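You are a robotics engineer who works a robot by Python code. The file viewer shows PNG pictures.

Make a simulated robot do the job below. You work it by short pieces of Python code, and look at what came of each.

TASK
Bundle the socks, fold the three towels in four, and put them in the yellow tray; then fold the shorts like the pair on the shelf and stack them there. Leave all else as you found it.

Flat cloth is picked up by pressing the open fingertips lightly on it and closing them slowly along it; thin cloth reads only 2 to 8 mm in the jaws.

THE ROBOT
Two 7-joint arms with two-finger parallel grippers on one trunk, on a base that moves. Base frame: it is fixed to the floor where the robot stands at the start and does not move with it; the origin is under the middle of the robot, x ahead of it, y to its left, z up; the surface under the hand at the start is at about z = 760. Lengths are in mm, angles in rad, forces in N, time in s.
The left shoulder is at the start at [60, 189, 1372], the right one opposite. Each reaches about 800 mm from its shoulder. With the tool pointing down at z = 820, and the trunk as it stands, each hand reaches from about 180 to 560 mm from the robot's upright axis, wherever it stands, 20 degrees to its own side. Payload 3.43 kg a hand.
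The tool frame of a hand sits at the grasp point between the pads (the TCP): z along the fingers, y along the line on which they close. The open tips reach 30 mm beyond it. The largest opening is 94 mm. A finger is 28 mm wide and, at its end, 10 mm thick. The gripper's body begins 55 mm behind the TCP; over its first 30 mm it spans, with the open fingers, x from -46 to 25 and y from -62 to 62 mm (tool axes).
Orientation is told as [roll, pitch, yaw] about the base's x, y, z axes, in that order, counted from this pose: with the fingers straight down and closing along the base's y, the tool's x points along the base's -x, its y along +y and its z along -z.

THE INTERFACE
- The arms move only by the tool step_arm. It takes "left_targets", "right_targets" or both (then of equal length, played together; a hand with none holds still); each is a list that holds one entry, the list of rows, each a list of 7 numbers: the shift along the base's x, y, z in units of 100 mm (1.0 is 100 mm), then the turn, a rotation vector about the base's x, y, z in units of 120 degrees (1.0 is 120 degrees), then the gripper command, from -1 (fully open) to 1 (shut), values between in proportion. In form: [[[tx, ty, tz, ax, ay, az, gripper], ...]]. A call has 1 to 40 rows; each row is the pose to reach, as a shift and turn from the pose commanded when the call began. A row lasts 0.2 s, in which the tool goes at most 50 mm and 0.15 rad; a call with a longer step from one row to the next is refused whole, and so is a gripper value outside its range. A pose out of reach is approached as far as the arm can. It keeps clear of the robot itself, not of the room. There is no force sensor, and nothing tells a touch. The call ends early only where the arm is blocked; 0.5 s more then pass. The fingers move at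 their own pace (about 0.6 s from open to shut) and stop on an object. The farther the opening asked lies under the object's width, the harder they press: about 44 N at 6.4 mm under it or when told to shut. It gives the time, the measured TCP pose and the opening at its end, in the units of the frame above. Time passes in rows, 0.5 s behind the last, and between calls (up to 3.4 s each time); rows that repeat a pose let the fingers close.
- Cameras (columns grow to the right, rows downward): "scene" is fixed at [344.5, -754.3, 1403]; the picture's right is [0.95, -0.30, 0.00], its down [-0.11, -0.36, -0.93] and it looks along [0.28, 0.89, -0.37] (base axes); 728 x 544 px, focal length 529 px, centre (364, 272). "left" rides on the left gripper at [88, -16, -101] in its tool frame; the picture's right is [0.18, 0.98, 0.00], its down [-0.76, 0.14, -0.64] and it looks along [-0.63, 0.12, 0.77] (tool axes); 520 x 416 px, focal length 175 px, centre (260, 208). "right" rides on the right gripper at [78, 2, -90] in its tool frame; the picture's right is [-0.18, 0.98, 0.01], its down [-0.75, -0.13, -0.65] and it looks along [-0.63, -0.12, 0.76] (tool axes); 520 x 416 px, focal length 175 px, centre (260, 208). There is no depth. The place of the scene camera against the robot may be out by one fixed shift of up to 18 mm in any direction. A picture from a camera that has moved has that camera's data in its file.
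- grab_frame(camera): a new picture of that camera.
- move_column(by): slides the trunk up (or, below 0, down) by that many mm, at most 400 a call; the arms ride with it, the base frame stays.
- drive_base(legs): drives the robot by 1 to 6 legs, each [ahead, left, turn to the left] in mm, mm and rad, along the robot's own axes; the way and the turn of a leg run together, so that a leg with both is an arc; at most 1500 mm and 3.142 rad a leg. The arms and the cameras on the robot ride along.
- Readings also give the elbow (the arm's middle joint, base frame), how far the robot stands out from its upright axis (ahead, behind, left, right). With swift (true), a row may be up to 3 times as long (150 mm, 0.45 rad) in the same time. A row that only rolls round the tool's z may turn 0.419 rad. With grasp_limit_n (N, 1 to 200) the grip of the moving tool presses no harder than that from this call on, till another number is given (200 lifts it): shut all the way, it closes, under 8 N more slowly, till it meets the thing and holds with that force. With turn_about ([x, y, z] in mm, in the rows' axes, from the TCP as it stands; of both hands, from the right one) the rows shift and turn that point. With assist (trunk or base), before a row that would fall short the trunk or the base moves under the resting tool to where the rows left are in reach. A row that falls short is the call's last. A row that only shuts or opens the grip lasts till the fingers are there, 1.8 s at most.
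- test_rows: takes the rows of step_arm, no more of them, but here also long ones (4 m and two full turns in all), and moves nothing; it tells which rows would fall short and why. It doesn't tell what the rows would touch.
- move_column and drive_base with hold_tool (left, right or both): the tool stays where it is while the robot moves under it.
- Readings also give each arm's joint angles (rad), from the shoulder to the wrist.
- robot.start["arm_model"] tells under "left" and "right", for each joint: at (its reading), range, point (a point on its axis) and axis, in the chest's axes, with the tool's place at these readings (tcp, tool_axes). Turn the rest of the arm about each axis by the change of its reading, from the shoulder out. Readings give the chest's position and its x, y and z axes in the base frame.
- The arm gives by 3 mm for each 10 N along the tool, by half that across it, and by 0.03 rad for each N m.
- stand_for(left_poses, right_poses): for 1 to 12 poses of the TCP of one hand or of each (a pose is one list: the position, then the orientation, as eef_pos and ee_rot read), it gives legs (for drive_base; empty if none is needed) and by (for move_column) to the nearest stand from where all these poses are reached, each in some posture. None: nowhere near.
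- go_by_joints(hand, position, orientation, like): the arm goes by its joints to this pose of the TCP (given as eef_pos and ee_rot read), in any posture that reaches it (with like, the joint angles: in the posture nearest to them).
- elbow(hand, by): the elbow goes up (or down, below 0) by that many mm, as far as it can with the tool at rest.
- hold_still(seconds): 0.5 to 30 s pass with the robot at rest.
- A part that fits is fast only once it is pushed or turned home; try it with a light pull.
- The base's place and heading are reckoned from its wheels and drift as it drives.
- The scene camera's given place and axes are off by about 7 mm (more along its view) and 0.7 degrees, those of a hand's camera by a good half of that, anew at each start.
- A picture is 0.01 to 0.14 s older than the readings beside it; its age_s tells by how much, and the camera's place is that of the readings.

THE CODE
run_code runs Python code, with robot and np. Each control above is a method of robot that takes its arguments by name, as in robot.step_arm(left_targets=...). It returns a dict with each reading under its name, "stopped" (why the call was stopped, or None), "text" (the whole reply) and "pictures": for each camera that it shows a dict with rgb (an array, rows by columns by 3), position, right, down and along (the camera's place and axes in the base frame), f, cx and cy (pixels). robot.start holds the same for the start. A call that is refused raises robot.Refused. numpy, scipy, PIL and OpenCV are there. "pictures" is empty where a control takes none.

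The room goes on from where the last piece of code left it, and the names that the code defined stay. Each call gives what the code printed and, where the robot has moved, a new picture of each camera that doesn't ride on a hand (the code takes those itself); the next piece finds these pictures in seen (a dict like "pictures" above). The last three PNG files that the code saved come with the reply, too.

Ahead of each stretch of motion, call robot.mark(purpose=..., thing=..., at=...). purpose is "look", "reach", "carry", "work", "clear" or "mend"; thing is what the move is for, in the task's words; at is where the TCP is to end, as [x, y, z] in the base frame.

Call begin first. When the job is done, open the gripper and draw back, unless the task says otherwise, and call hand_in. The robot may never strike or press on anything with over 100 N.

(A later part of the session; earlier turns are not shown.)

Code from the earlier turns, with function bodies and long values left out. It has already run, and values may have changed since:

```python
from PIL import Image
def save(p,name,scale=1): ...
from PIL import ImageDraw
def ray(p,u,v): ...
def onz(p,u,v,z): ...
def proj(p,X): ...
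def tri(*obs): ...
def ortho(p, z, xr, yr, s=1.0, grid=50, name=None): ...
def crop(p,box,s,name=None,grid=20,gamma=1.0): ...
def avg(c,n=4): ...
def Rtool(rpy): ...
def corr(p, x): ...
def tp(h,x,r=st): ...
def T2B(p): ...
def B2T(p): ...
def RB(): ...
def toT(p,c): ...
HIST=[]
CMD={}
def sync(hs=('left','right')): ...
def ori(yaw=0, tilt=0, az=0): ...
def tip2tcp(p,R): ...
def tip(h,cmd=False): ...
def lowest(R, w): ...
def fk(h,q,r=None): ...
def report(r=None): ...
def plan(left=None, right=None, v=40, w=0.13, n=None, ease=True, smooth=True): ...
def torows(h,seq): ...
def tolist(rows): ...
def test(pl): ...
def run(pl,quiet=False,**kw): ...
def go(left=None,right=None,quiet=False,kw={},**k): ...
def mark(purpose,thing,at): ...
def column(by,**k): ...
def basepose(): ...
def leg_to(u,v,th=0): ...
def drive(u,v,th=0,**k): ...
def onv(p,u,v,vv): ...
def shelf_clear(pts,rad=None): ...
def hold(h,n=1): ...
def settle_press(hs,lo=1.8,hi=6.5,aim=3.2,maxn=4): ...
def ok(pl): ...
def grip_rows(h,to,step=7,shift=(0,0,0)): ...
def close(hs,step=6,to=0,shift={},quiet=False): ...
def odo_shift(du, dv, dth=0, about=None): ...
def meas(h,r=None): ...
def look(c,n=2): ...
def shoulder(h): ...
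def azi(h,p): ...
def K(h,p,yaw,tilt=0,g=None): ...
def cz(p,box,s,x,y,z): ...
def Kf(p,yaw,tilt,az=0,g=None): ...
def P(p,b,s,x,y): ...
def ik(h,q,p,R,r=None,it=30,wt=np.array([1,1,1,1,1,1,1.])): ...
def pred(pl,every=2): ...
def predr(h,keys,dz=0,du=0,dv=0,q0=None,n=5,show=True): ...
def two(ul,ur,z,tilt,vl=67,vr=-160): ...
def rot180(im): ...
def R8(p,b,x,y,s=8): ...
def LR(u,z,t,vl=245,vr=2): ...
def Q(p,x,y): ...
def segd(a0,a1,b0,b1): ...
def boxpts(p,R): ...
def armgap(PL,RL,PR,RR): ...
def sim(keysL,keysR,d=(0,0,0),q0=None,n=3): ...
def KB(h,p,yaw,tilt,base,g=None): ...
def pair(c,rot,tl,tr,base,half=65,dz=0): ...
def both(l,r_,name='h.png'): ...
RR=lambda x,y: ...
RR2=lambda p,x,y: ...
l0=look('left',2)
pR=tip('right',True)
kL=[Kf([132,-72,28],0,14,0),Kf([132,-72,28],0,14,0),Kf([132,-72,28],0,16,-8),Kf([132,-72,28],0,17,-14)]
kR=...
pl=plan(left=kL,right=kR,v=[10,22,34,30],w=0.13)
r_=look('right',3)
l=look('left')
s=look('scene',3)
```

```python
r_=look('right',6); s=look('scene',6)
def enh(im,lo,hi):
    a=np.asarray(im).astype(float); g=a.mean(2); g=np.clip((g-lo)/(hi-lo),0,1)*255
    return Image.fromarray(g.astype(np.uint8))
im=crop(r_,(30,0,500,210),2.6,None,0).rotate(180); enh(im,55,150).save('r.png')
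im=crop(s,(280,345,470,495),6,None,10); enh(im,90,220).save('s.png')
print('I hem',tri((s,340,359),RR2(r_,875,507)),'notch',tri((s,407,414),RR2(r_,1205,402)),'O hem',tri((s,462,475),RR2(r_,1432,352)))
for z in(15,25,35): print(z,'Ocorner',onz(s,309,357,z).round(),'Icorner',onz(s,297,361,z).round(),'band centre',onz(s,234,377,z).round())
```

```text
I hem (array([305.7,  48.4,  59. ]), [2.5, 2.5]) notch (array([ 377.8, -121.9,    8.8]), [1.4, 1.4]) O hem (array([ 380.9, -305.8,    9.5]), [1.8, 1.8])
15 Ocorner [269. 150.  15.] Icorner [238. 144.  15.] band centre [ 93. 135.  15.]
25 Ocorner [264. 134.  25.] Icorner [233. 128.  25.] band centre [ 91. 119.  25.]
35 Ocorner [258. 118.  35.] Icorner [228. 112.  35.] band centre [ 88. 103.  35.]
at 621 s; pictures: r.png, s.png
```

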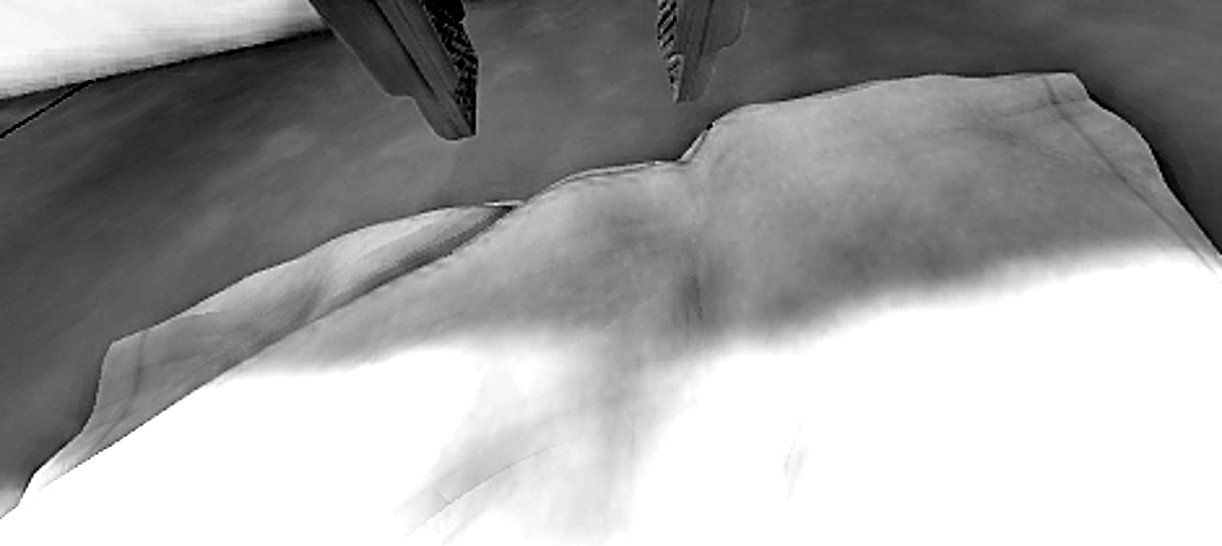

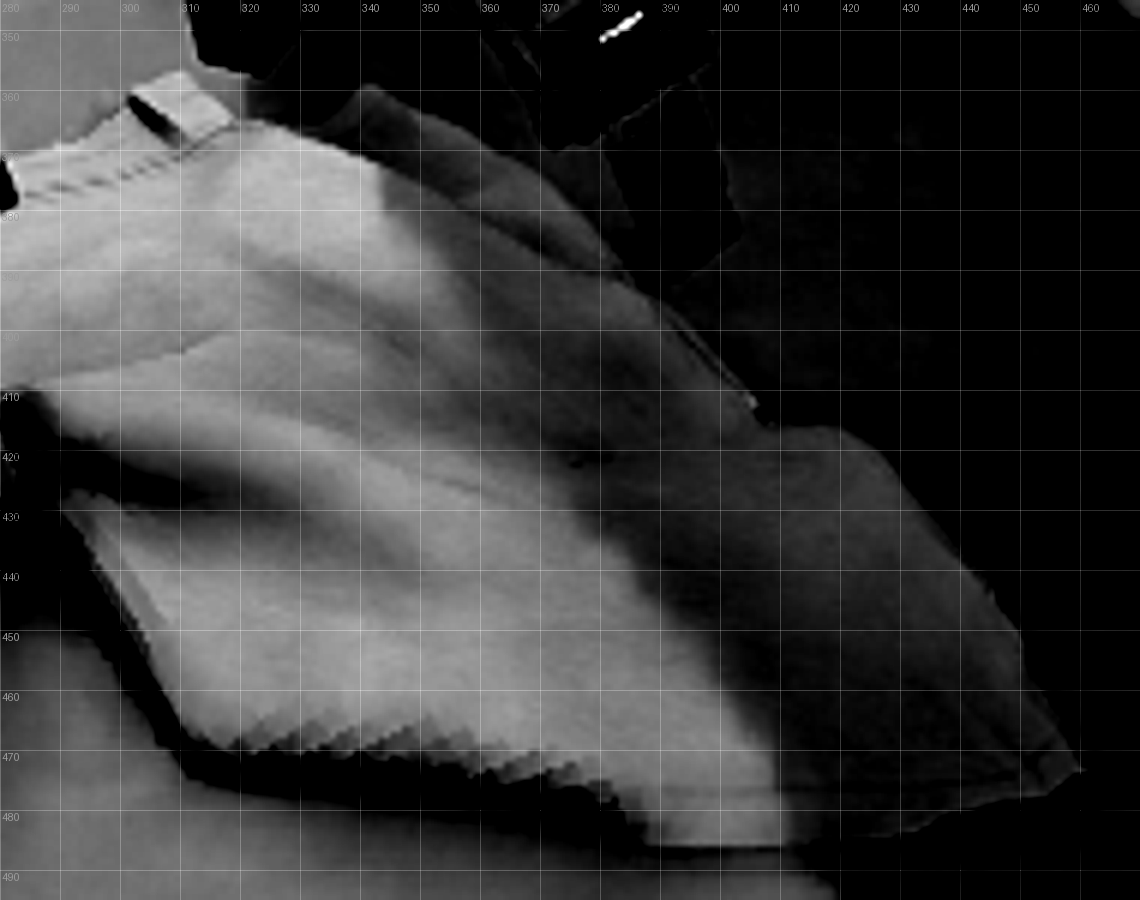

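```python
kR=[Kf([346,-96,45],-4,24,17,56),Kf([347,-96,9],-4,24,16,56)]
sim([(tip('left',True),CMD['left'][1])]*2,kR)
pl=plan(right=kR,v=[24,12],w=0.1); pred(pl); assert ok(pl); run(pl,quiet=True)
settle_press(['right'])
r0=look('right',2)
close(['right'],step=6,shift={'right':(0,3,0)})
r_=look('right',2); both(r0,r_)
s=look('scene',3); crop(s,(210,330,470,510),4.3,'s.png',10,0.8)
```

```text
[132. -72.  28.] [346 -96  45] res 0 gap 42 39 shelf 62 qL [-0.6  0.9 -1.1  0.1  1.7] qR [-0.2  1.1  0.2  0.2  0. ]
[132. -72.  28.] [347 -96   9] res 0 gap 37 39 shelf 82 qL [-0.6  0.9 -1.1  0.1  1.7] qR [-0.2  1.   0.2  0.2  0.1]
right shelf [59, 68, 77, 84, 91, 95, 96] res 0 j6 [0.19, 0.19, 0.2, 0.21] q end [-0.19  1.7  -0.16  0.98  0.19  0.21  0.08]
7 rows: every row is in reach
pressed: {'right': (np.float64(12.6), np.float64(3.6))}
left tip [132.4 -71.   27.9] err [ 0.5  0.9 -0.1] [ 0.001  0.002 -0.   ] open 6.5 elbow [-34.  16. 504.] shelf 236 q [-0.62  0.78  1.1   0.92 -1.09  0.12  1.7 ]
right tip [348.3 -93.2  12.8] err [ 1.1 -0.2  3.7] [ 0.002 -0.006 -0.002] open 7.3 elbow [  72. -155.  430.] shelf 95 q [-0.19  1.67 -0.14  0.99  0.18  0.2   0.09]
t 631.8 base [-298.  -26.] -0.004 shoulder z 474
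at 632 s; pictures: scene, h.png, s.png
```

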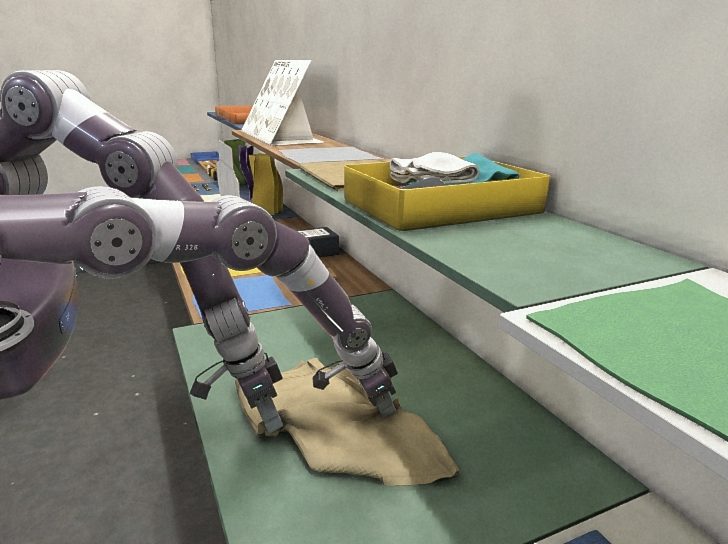

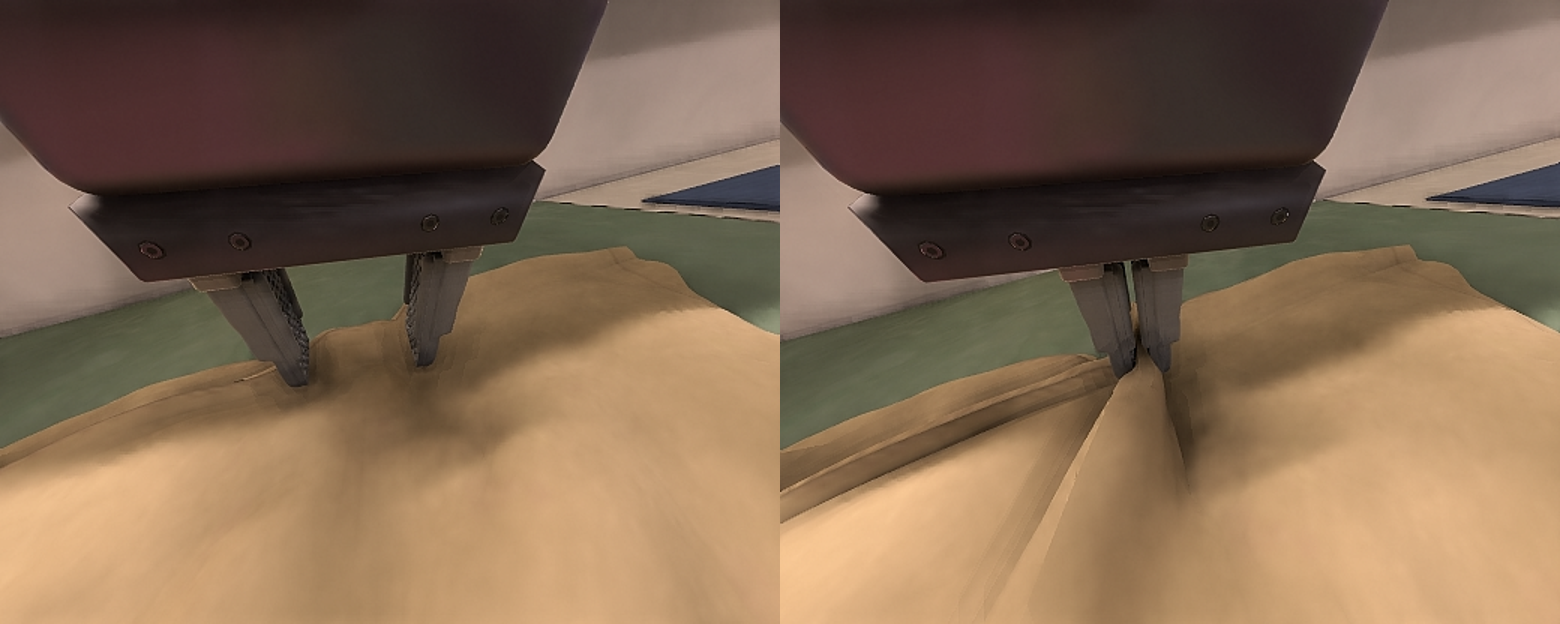

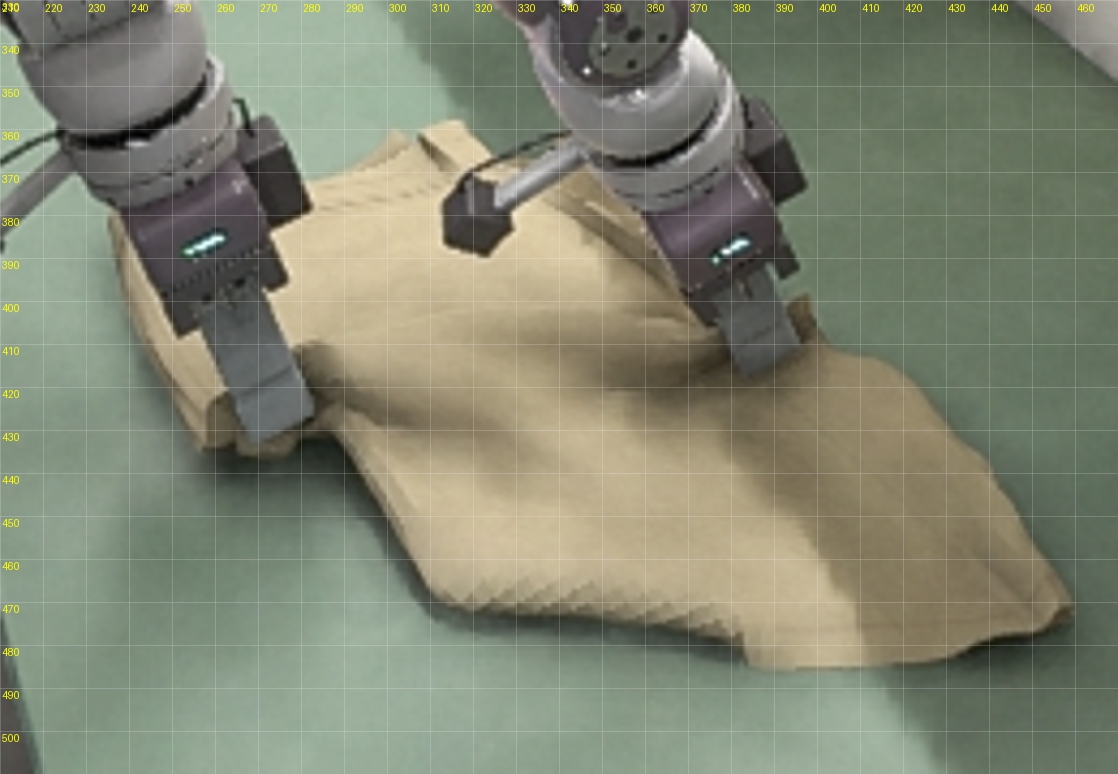

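```python
mark('carry','shorts',[190,-85,320])
kL=[Kf([128,-72,40],0,17,-14),Kf([112,-72,95],-2,18,-16)]
kR=[Kf([344,-92,36],-4,24,16),Kf([327,-90,95],-4,25,14)]
sim(kL,kR)
pl=plan(left=kL,right=kR,v=[12,18],w=0.08); pred(pl); assert ok(pl); run(pl)
l=look('left',2); r_=look('right',3); both(l,r_)
s=look('scene',3); crop(s,(200,300,460,500),4.3,'s.png',10,0.8)
```

```text
[128 -72  40] [344 -92  36] res 0 gap 36 43 shelf 83 qL [-0.6  1.  -1.1  0.1  1.7] qR [-0.2  1.1  0.2  0.2  0.1]
[112 -72  95] [327 -90  95] res 0 gap 39 43 shelf 70 qL [-0.6  1.1 -1.1  0.1  1.7] qR [-0.2  1.4  0.2  0.1  0.1]
left shelf [236, 236, 237, 238, 239, 238, 237, 237] res 0 j6 [0.12, 0.12, 0.12, 0.13] q end [-0.65  0.48  1.18  1.13 -1.1   0.13  1.69]
right shelf [95, 91, 85, 80, 76, 72, 71, 70] res 0 j6 [0.21, 0.19, 0.15, 0.1] q end [-0.21  1.35 -0.09  1.36  0.16  0.09  0.12]
8 rows: every row is in reach
left tip [112.5 -72.1  94.5] err [ 0.5 -0.1 -0.5] [-0.001  0.001  0.004] open 6.5 elbow [-60.  26. 566.] shelf 238 q [-0.65  0.46  1.2   1.12 -1.08  0.13  1.68]
right tip [326.7 -90.4  95.1] err [-0.2 -0.5  0.1] [0.004 0.001 0.001] open 4.4 elbow [  69. -148.  528.] shelf 71 q [-0.21  1.32 -0.06  1.37  0.22  0.08  0.06]
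t 634.6 base [-298.  -26.] -0.004 shoulder z 473
at 635 s; pictures: scene, h.png, s.png
```

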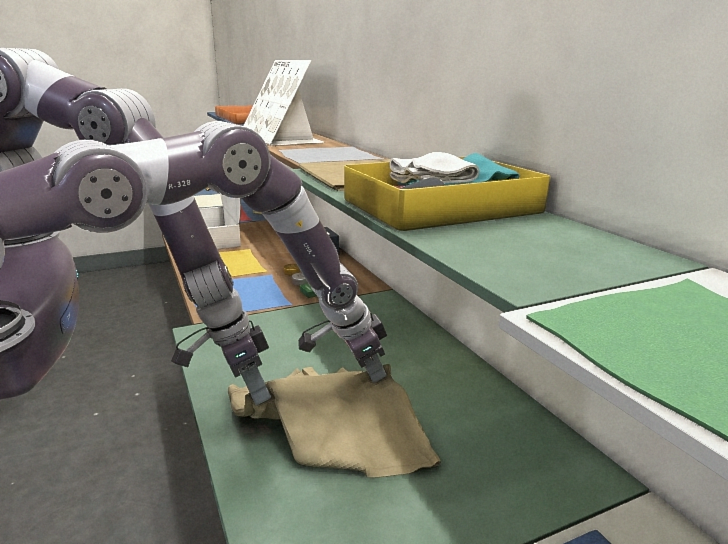

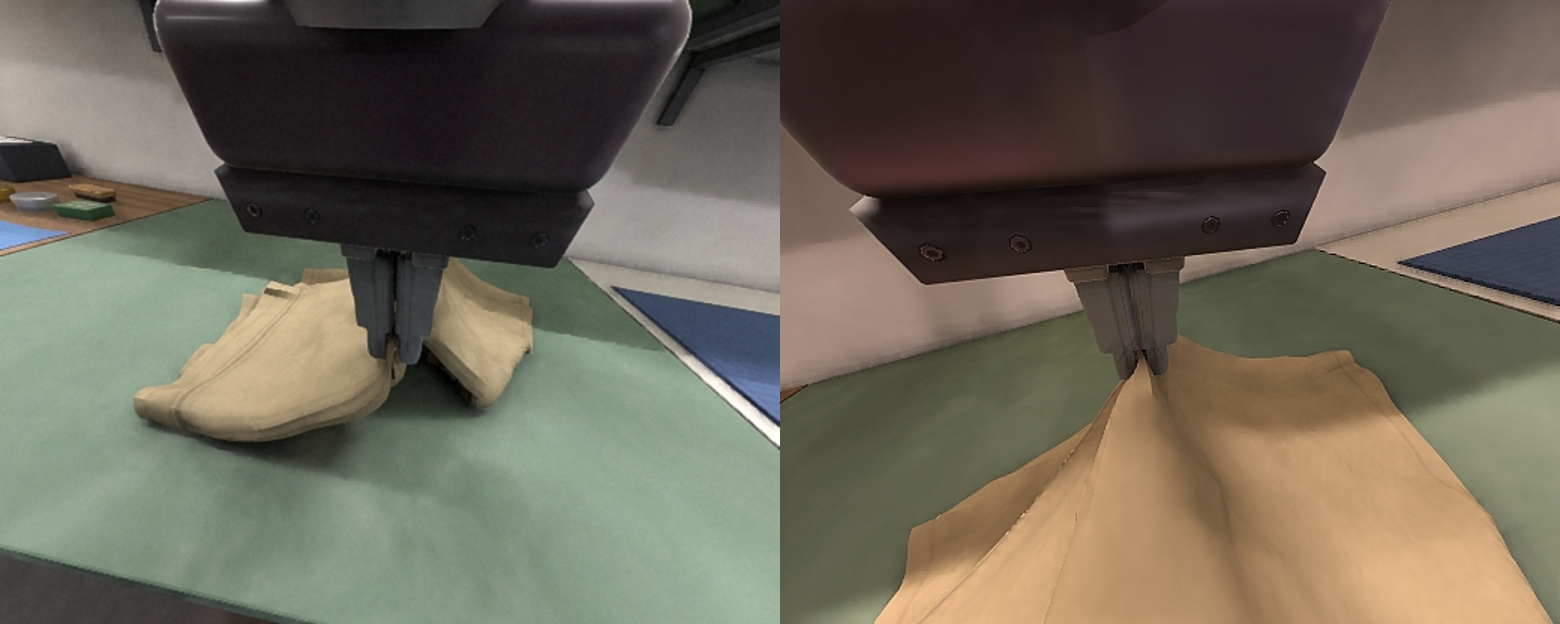

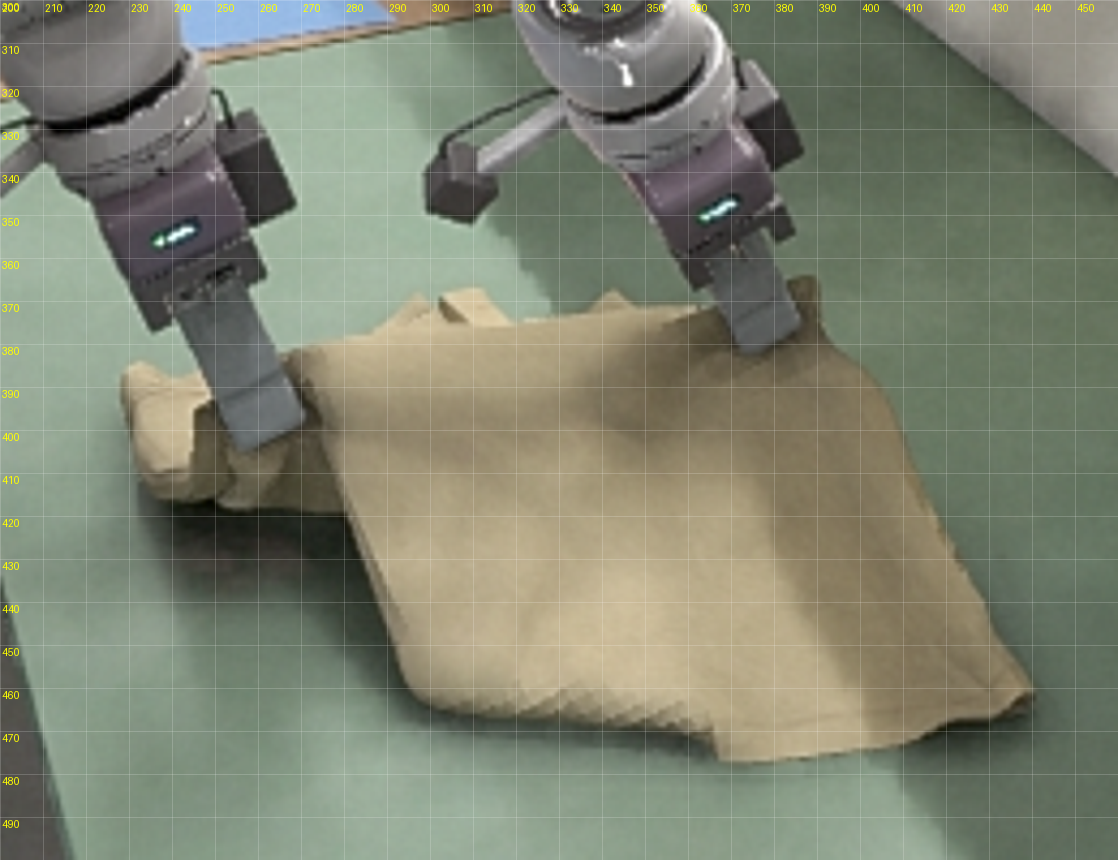

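```python
r_=look('right',6); l=look('left',5)
def overlay(p,box,sc,pts,name,rot=True,gamma=0.85):
    im=crop(p,box,sc,None,0,gamma); d=ImageDraw.Draw(im)
    for col,L in pts:
        for X in L:
            x,y=proj(p,np.array(X,float)); x=(x-box[0])*sc; y=(y-box[1])*sc; d.ellipse([x-4,y-4,x+4,y+4],outline=col,width=2)
    if rot: im=im.rotate(180)
    im.save(name)
tab=[(340,90,8),(362,30,8),(368,-30,8),(372,-80,8),(372,-110,8)]
up=[(340,90,8),(352,30,10),(356,-20,30),(356,-60,62),(355,-88,100)]
overlay(r_,(200,0,470,220),4.2,[('red',tab),('blue',up)],'r.png')
overlay(l,(150,100,450,260),4,[('red',tab),('blue',up)],'l.png')
```

```text
at 635 s; pictures: r.png, l.png
```

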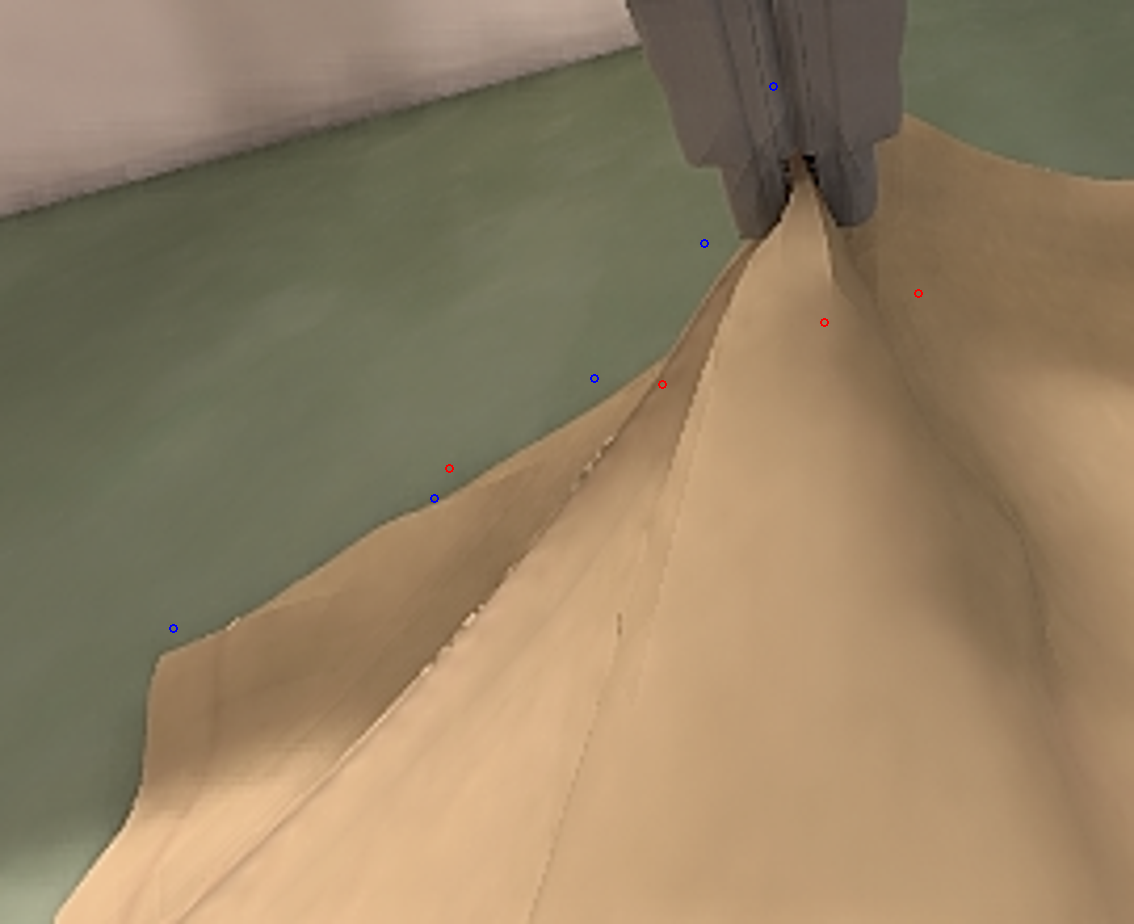

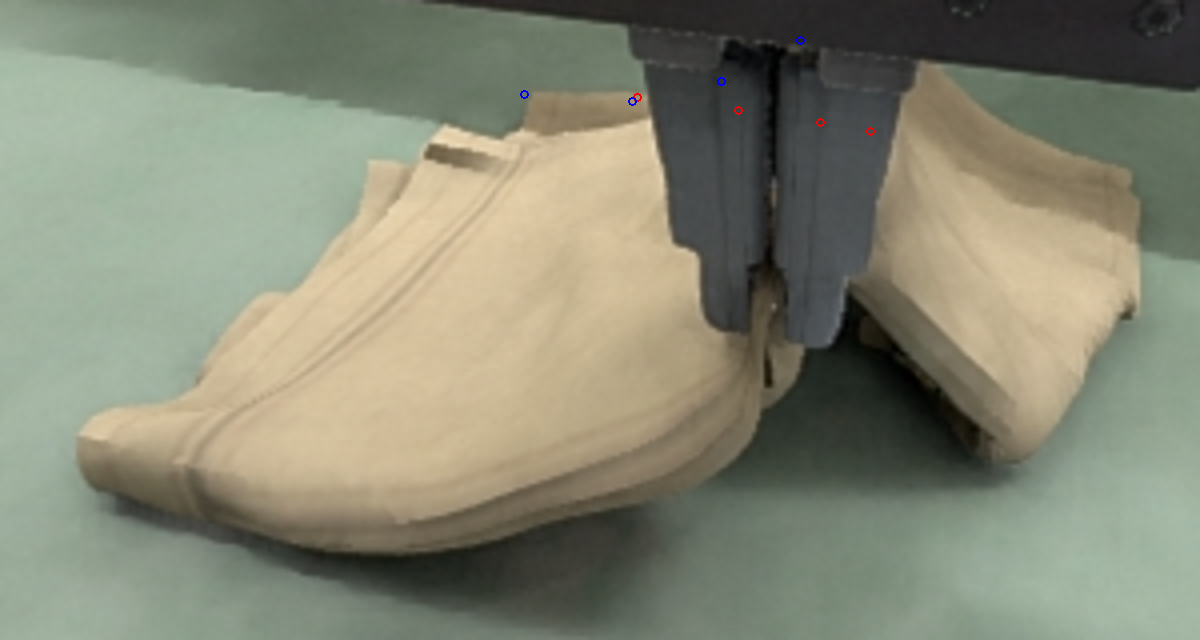

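```python
s1=look('scene',3); r1=r_; l1=l
pl=plan(right=[K('right',[320,-90,142],-4,28)],v=14,w=0.08); pred(pl); assert ok(pl); run(pl)
r_=look('right',4); l=look('left',3); s=look('scene',3)
a=ortho(r1,8,(230,420),(-120,160),2,25); b2=ortho(r_,8,(230,420),(-120,160),2,25)
c=ortho(l1,8,(230,420),(-120,160),2,25); d2=ortho(l,8,(230,420),(-120,160),2,25)
W,H=a.size; im=Image.new('RGB',(2*W,2*H))
for i,x in enumerate([a,b2,c,d2]): im.paste(x,((i%2)*W,(i//2)*H))
im.save('o.png'); both(l,r_); crop(s,(200,300,460,500),4.3,'s.png',10,0.8)
```

```text
right shelf [70, 69, 67, 65, 64] res 0 j6 [0.08, 0.03, 0.0] q end [-0.22  1.18 -0.06  1.53  0.17  0.    0.12]
5 rows: every row is in reach
left tip [112.5 -72.1  94.6] err [ 0.4  0.  -0.4] [-0.003 -0.001  0.002] open 6.5 elbow [-60.  26. 566.] shelf 238 q [-0.65  0.46  1.21  1.12 -1.08  0.13  1.68]
right tip [319.6 -90.2 141.9] err [-0.3 -0.2 -0.1] [0.    0.001 0.001] open 4.4 elbow [  56. -148.  574.] shelf 65 q [-0.22  1.14 -0.    1.51  0.22  0.    0.06]
t 636.0 base [-298.  -26.] -0.004 shoulder z 473
at 636 s; pictures: scene, o.png, h.png, s.png
```

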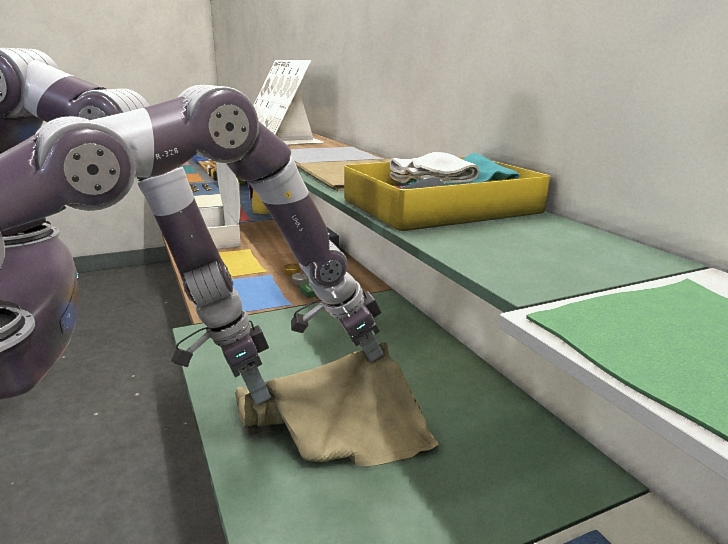

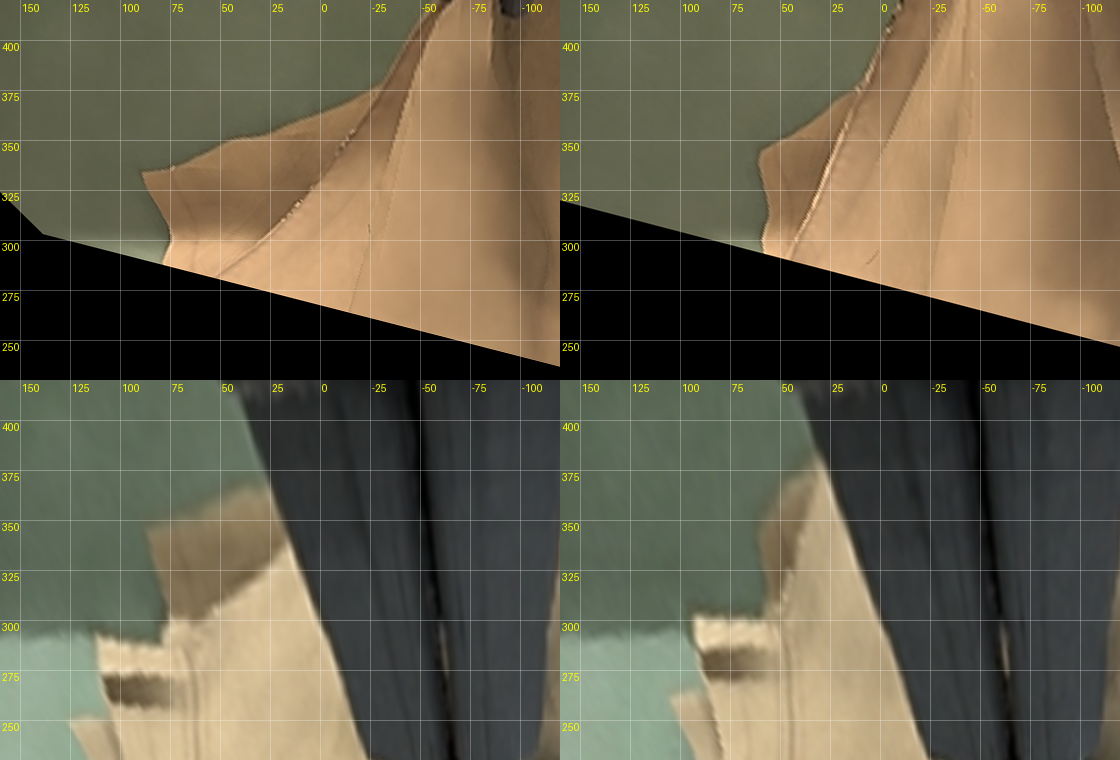

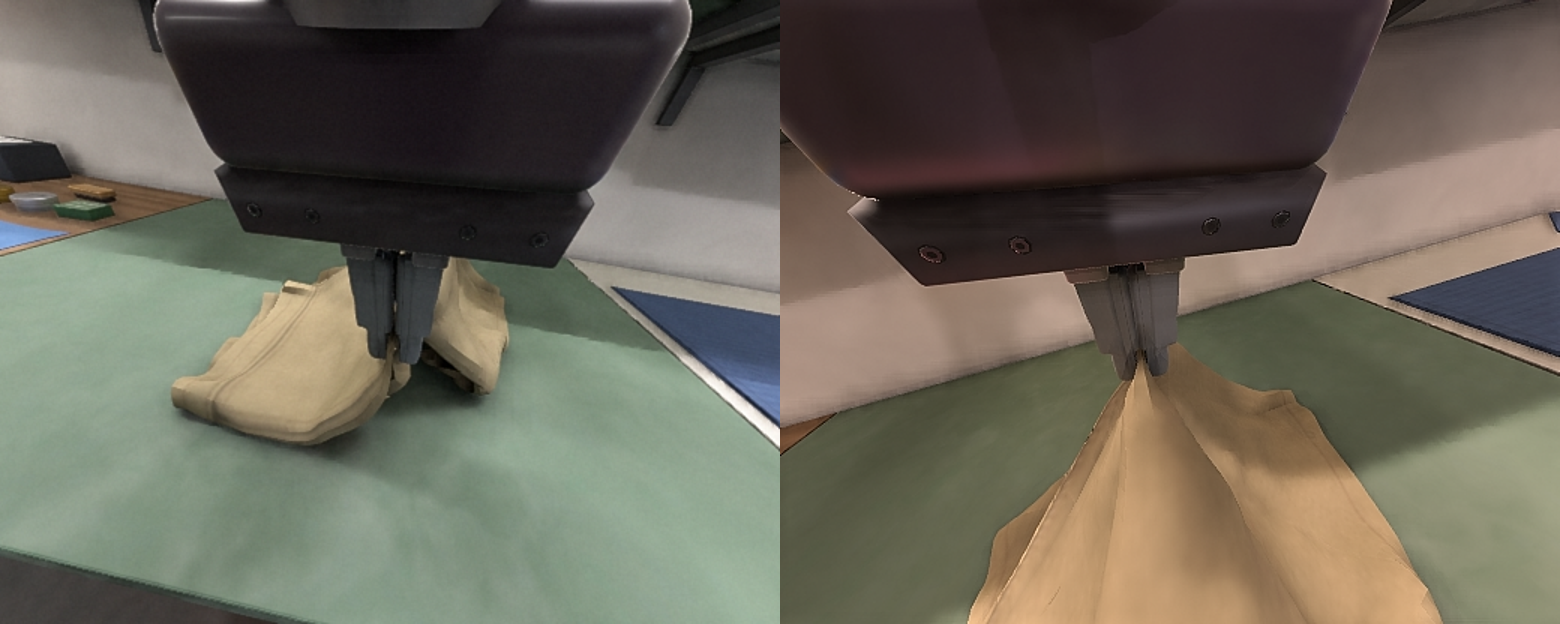

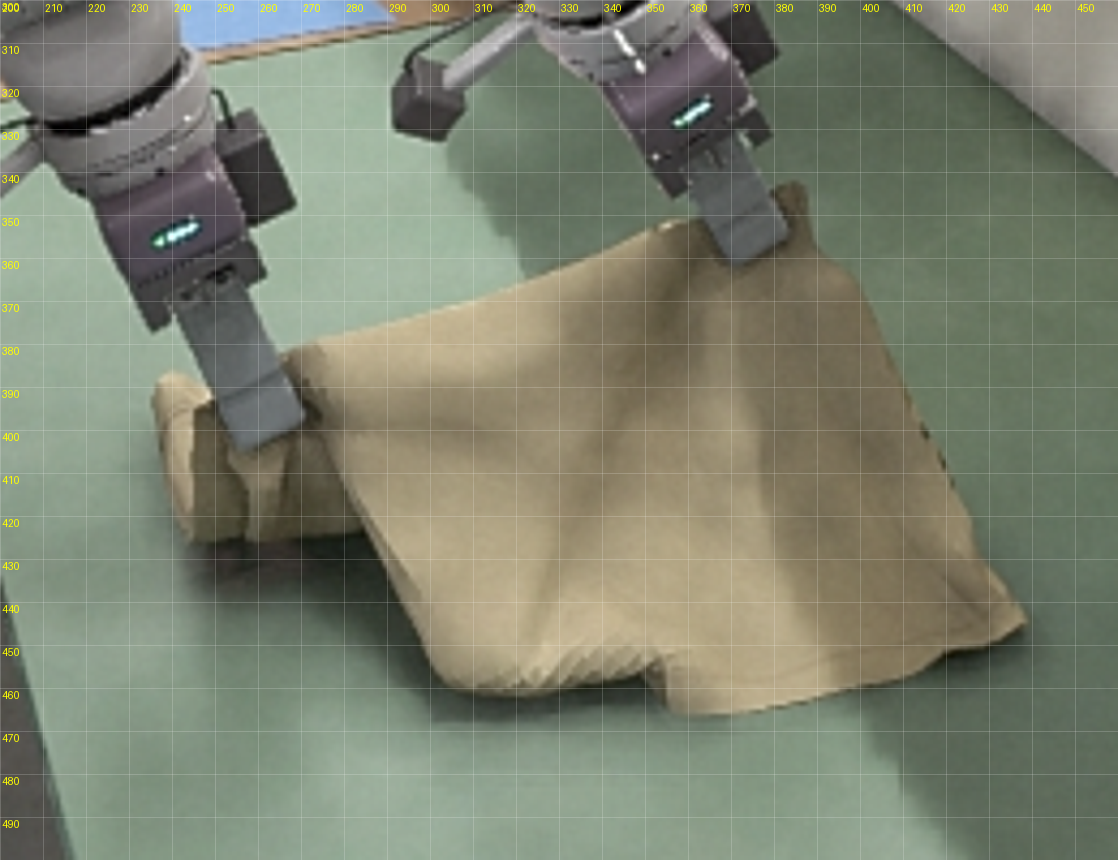

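```python
def pair2(c,rot,tl,tr,base,half=106.3,dz=0):
    a=np.radians(rot); e=np.array([-np.sin(a),np.cos(a),0])*np.sqrt(half**2-dz**2/4); c=np.array(c,float)
    return KB('left',c+e-[0,0,dz/2],rot-88,tl,base),KB('right',c-e+[0,0,dz/2],rot-89,tr,base)
b=(-298,-26)
kk=[pair2([190,-78,160],82,17,27,b,dz=20),pair2([168,-72,215],76,14,23,b)]
kk[0]=(Kf(kk[0][0][0],-5,17,-18),kk[0][1]); kk[1]=(Kf(kk[1][0][0],-12,14,-22),kk[1][1])
q=sim([k[0] for k in kk],[k[1] for k in kk])
kk2=[pair2([165,-55,420],50,14,20,b),pair2([170,-35,480],22,18,21,b),pair2([175,-26,540],0,24,24,b)]
q=sim([k[0] for k in kk2],[k[1] for k in kk2],d=(0,0,170),q0=q)
```

```text
[ 85. -63. 150.] [295. -93. 170.] res 0 gap 55 32 shelf 66 qL [-0.7  1.4 -1.   0.1  1.6] qR [-0.2  1.6  0.2 -0.   0.1]
[ 65. -46. 215.] [271. -98. 215.] res 0 gap 57 34 shelf 65 qL [-0.6  2.  -0.9  0.1  1.3] qR [-0.2  1.8  0.   0.1  0.4]
[ 84.  13. 420.] [ 246. -123.  420.] res 0 gap 74 37 shelf 154 qL [-0.4  2.4 -0.1  0.  -0.2] qR [-0.2  1.9  0.   0.2  0.9]
[130.  64. 480.] [ 210. -134.  480.] res 0 gap 79 55 shelf 205 qL [-0.3  2.4 -0.   0.2 -0.9] qR [-0.2  2.1  0.   0.2  1.3]
[175.  80. 540.] [ 175. -132.  540.] res 0 gap 86 70 shelf 276 qL [-0.2  2.3 -0.   0.3 -1.3] qR [-0.2  2.2  0.   0.3  1.7]
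at 636 s; pictures: none, as the robot has not moved
```

```python
pl=plan(left=[k[0] for k in kk],right=[k[1] for k in kk],v=18,w=0.08); pred(pl); assert ok(pl); run(pl,quiet=True)
column(170)
l=look('left',2); r_=look('right',2); both(l,r_)
s=look('scene',3); crop(s,(180,180,460,420),4,'s.png',10,0.8)
```

```text
left shelf [237, 238, 240, 242, 243, 244, 246, 248, 248] res 0 j6 [0.13, 0.12, 0.11, 0.09, 0.08] q end [-0.64  0.4   0.46  2.   -0.89  0.08  1.31]
right shelf [65, 66, 67, 67, 66, 66, 66, 67, 68] res 0 j6 [0.0, -0.01, 0.01, 0.07, 0.12] q end [-0.23  0.96 -0.16  1.82  0.    0.12  0.45]
9 rows: every row is in reach
left tip [ 65.6 -46.  383.5] err [0. 0. 0.] [0. 0. 0.] open 6.5 elbow [-75.  41. 869.] shelf 290 q [-0.64  0.41  0.43  2.03 -0.97  0.08  1.4 ]
right tip [272.  -97.6 384.2] err [0. 0. 0.] [0. 0. 0.] open 4.4 elbow [  20. -155.  821.] shelf 142 q [-0.23  0.91 -0.08  1.78  0.01  0.12  0.44]
t 641.5 base [-298.  -26.] -0.004 shoulder z 642
at 642 s; pictures: scene, h.png, s.png
```

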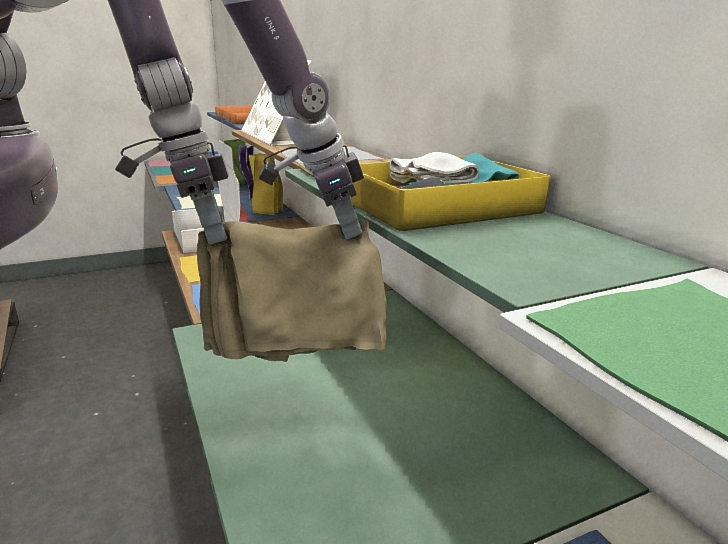

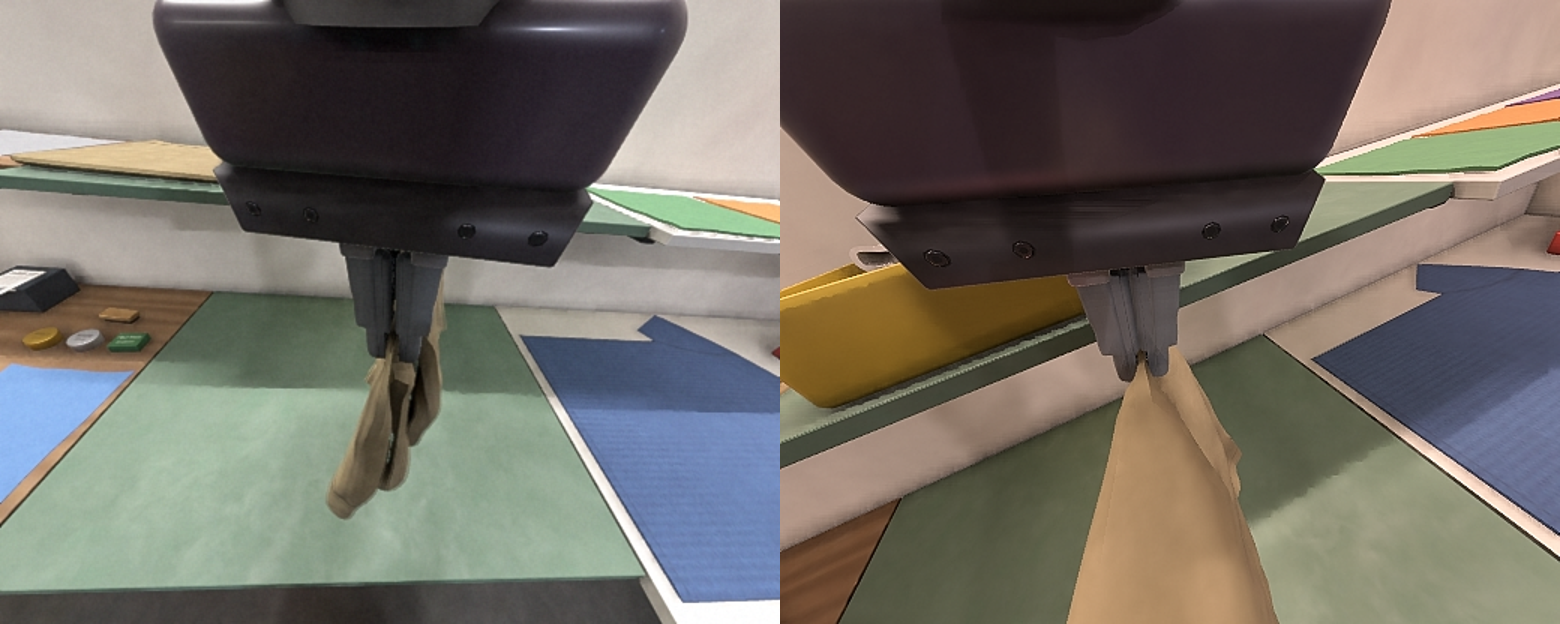

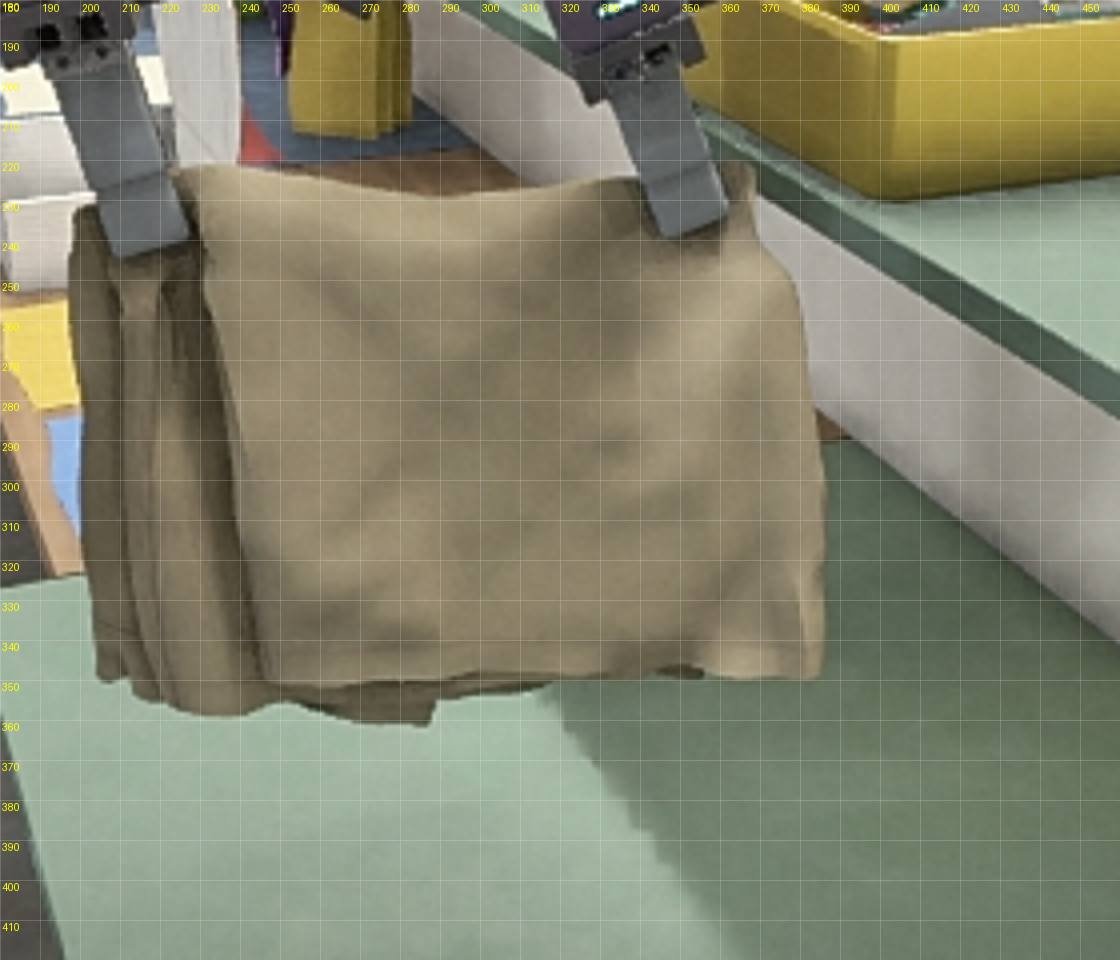

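```python
a=tip('left'); b_=tip('right'); e=(b_-a); e[2]=0; e/=np.linalg.norm(e); nrm=np.array([-e[1],e[0],0])
def onpl(p,x,y,off=0):
    o,d=ray(p,x,y); t=((a+off*nrm-o)@nrm)/(d@nrm); X=o+t*d; return (round((X-a)@e),round(X[2]-a[2]))
for nme,px,off in[('fold left',(199,232),0),('fold right',(368,222),0),('O inner hem',(247,350),-12),('O outer hem',(384,349),-12),('band centre',(205,350),12),('I inner hem',(214,354),0),('I hem low',(235,359),0),('I band end',(287,361),10),('band a',(255,356),10),('b',(316,353),10),('c',(354,349),0)]:
    print(nme,onpl(s,*px,off))
l=look('left',5); crop(l,(215,55,320,200),7,None,0,0.7).rotate(180).save('l.png')
```

```text
fold left (-35, 13)
fold right (236, 18)
O inner hem (25, -197)
O outer hem (267, -218)
band centre (-47, -204)
I inner hem (-32, -207)
I hem low (3, -220)
I band end (93, -239)
band a (37, -223)
b (145, -227)
c (214, -220)
at 642 s; pictures: l.png
```

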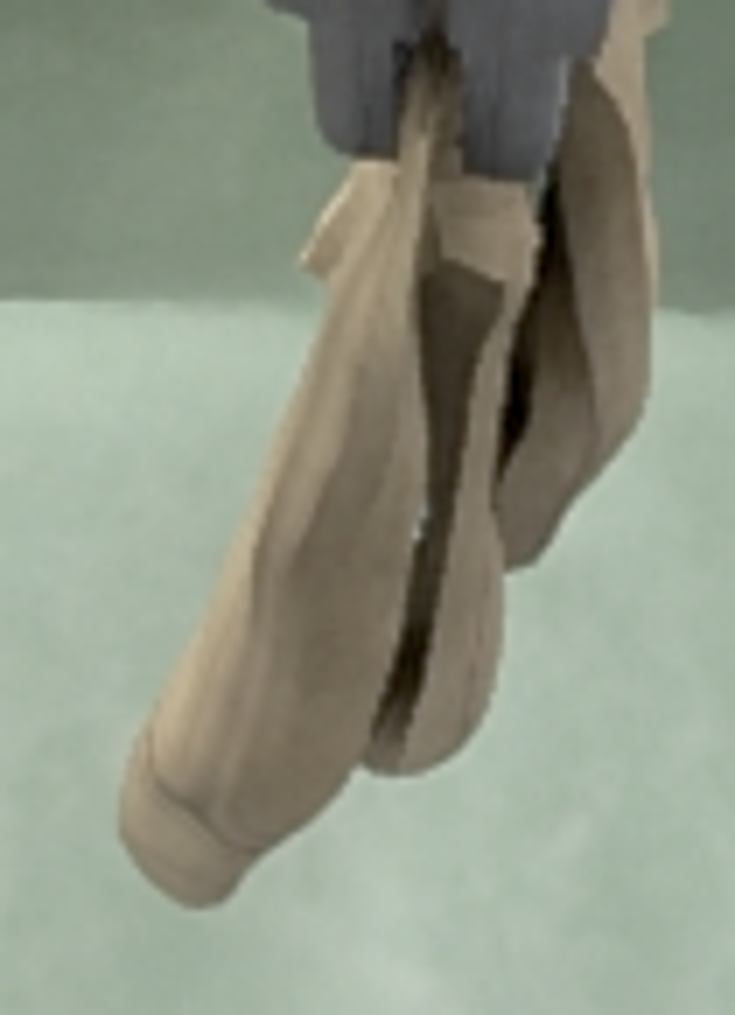

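```python
c=[(i,p) for i,p in enumerate(HIST) if p['rgb'].shape[1]==520 and p['position'][2]>560]
for i,p in c:
    uv=proj(p,np.array([[354,449,398],[354,177,398],[630,449,398],[630,255,398],[545,150,398]],float))
    print(i,p['position'].round(),((uv[:,0]>0)&(uv[:,0]<520)&(uv[:,1]>0)&(uv[:,1]<416)).astype(int),uv.round().astype(int).tolist())
```

```text
73 [245. 111. 765.] [0 0 0 0 1] [[350, -1280], [246, -18], [559, -359], [408, -28], [340, 44]]
74 [ 191. -320.  694.] [0 0 0 1 1] [[902, 1], [624, 54], [591, 170], [501, 181], [483, 163]]
76 [ 191. -320.  694.] [0 0 0 1 1] [[901, 1], [623, 54], [590, 170], [501, 181], [483, 163]]
78 [473. 108. 649.] [0 0 0 0 0] [[513, 913], [-224, -280], [1314, -4294], [344, -161], [230, -1]]
79 [ 191. -320.  694.] [0 0 0 1 1] [[901, 1], [624, 54], [591, 170], [501, 181], [483, 163]]
81 [397. 250. 682.] [0 1 0 1 1] [[-202, -1102], [125, 109], [405, -190], [320, 74], [261, 138]]
83 [ 266. -108.  634.] [0 1 1 1 1] [[804, -70], [507, 4], [504, 152], [418, 170], [391, 152]]
85 [ 376. -307.  625.] [0 0 0 0 0] [[7196, -2681], [1926, -759], [800, 95], [635, 121], [644, 71]]
90 [ 156. -309.  746.] [0 0 0 1 1] [[852, -62], [580, 19], [578, 129], [489, 148], [468, 132]]
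92 [163.  47. 675.] [0 1 0 1 1] [[711, -84], [383, 87], [522, 141], [413, 178], [367, 174]]
93 [  42. -204.  691.] [0 1 1 1 1] [[584, 68], [438, 112], [471, 163], [410, 179], [388, 172]]
94 [ 58. 225. 677.] [0 1 1 1 1] [[492, -7], [337, 166], [516, 106], [423, 179], [373, 199]]
96 [ 58. 225. 677.] [0 1 1 1 1] [[492, -7], [337, 166], [516, 106], [423, 179], [373, 199]]
97 [  42. -204.  691.] [0 1 1 1 1] [[584, 68], [438, 112], [471, 163], [410, 179], [388, 172]]
140 [230. 106. 779.] [0 0 0 0 1] [[364, -1151], [252, -22], [553, -348], [408, -31], [342, 39]]
142 [436.  98. 697.] [0 0 0 0 1] [[662, 1715], [9, -152], [660, -1244], [354, -116], [259, 7]]
189 [258.  97. 708.] [0 0 0 0 1] [[-10034, 64155], [271, -65], [807, -601], [471, -53], [376, 33]]
190 [258.  97. 708.] [0 0 0 0 1] [[-10034, 64155], [271, -65], [807, -601], [471, -53], [376, 33]]
192 [ 205. -418.  613.] [0 0 0 0 0] [[980, 3], [723, 56], [627, 176], [542, 191], [534, 173]]
193 [448. 100. 569.] [0 0 0 0 0] [[383, 644], [-632, -748], [-494, 2253], [496, -295], [298, -25]]
194 [ 205. -418.  613.] [0 0 0 0 0] [[981, 2], [724, 55], [627, 176], [542, 191], [535, 173]]
195 [362. 112. 697.] [0 0 0 0 1] [[203, 5532], [153, -93], [610, -433], [390, -18], [305, 51]]
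197 [325. 418. 696.] [0 1 1 1 1] [[194, -10], [178, 191], [354, 84], [302, 173], [258, 203]]
198 [ 167. -113.  616.] [0 1 1 1 1] [[649, 93], [451, 132], [484, 207], [409, 220], [382, 209]]
291 [122.  39. 703.] [1 1 1 1 1] [[450, 177], [330, 148], [364, 226], [312, 215], [290, 195]]
292 [ 130. -103.  701.] [1 1 1 1 1] [[520, 62], [382, 98], [424, 163], [366, 178], [342, 168]]
295 [122.  39. 703.] [1 1 1 1 1] [[450, 177], [330, 148], [364, 226], [312, 215], [290, 195]]
296 [ 130. -103.  701.] [1 1 1 1 1] [[520, 62], [382, 98], [424, 163], [366, 178], [342, 168]]
298 [ 66. 252. 753.] [1 1 1 1 0] [[226, 162], [228, 16], [159, 135], [143, 57], [155, -6]]
299 [196. 209. 728.] [1 0 1 1 0] [[283, 120], [226, -139], [193, 123], [133, 38], [98, -83]]
at 642 s; pictures: none, as the robot has not moved
```

```python
ims=[ortho(HIST[i],398,(300,660),(80,500),1.5,50) for i in(197,298,299,295)]
W,H=ims[0].size; im=Image.new('RGB',(2*W,2*H))
for i,x in enumerate(ims): im.paste(x,((i%2)*W,(i//2)*H))
im.save('o.png')
```

```text
at 642 s; pictures: o.png
```

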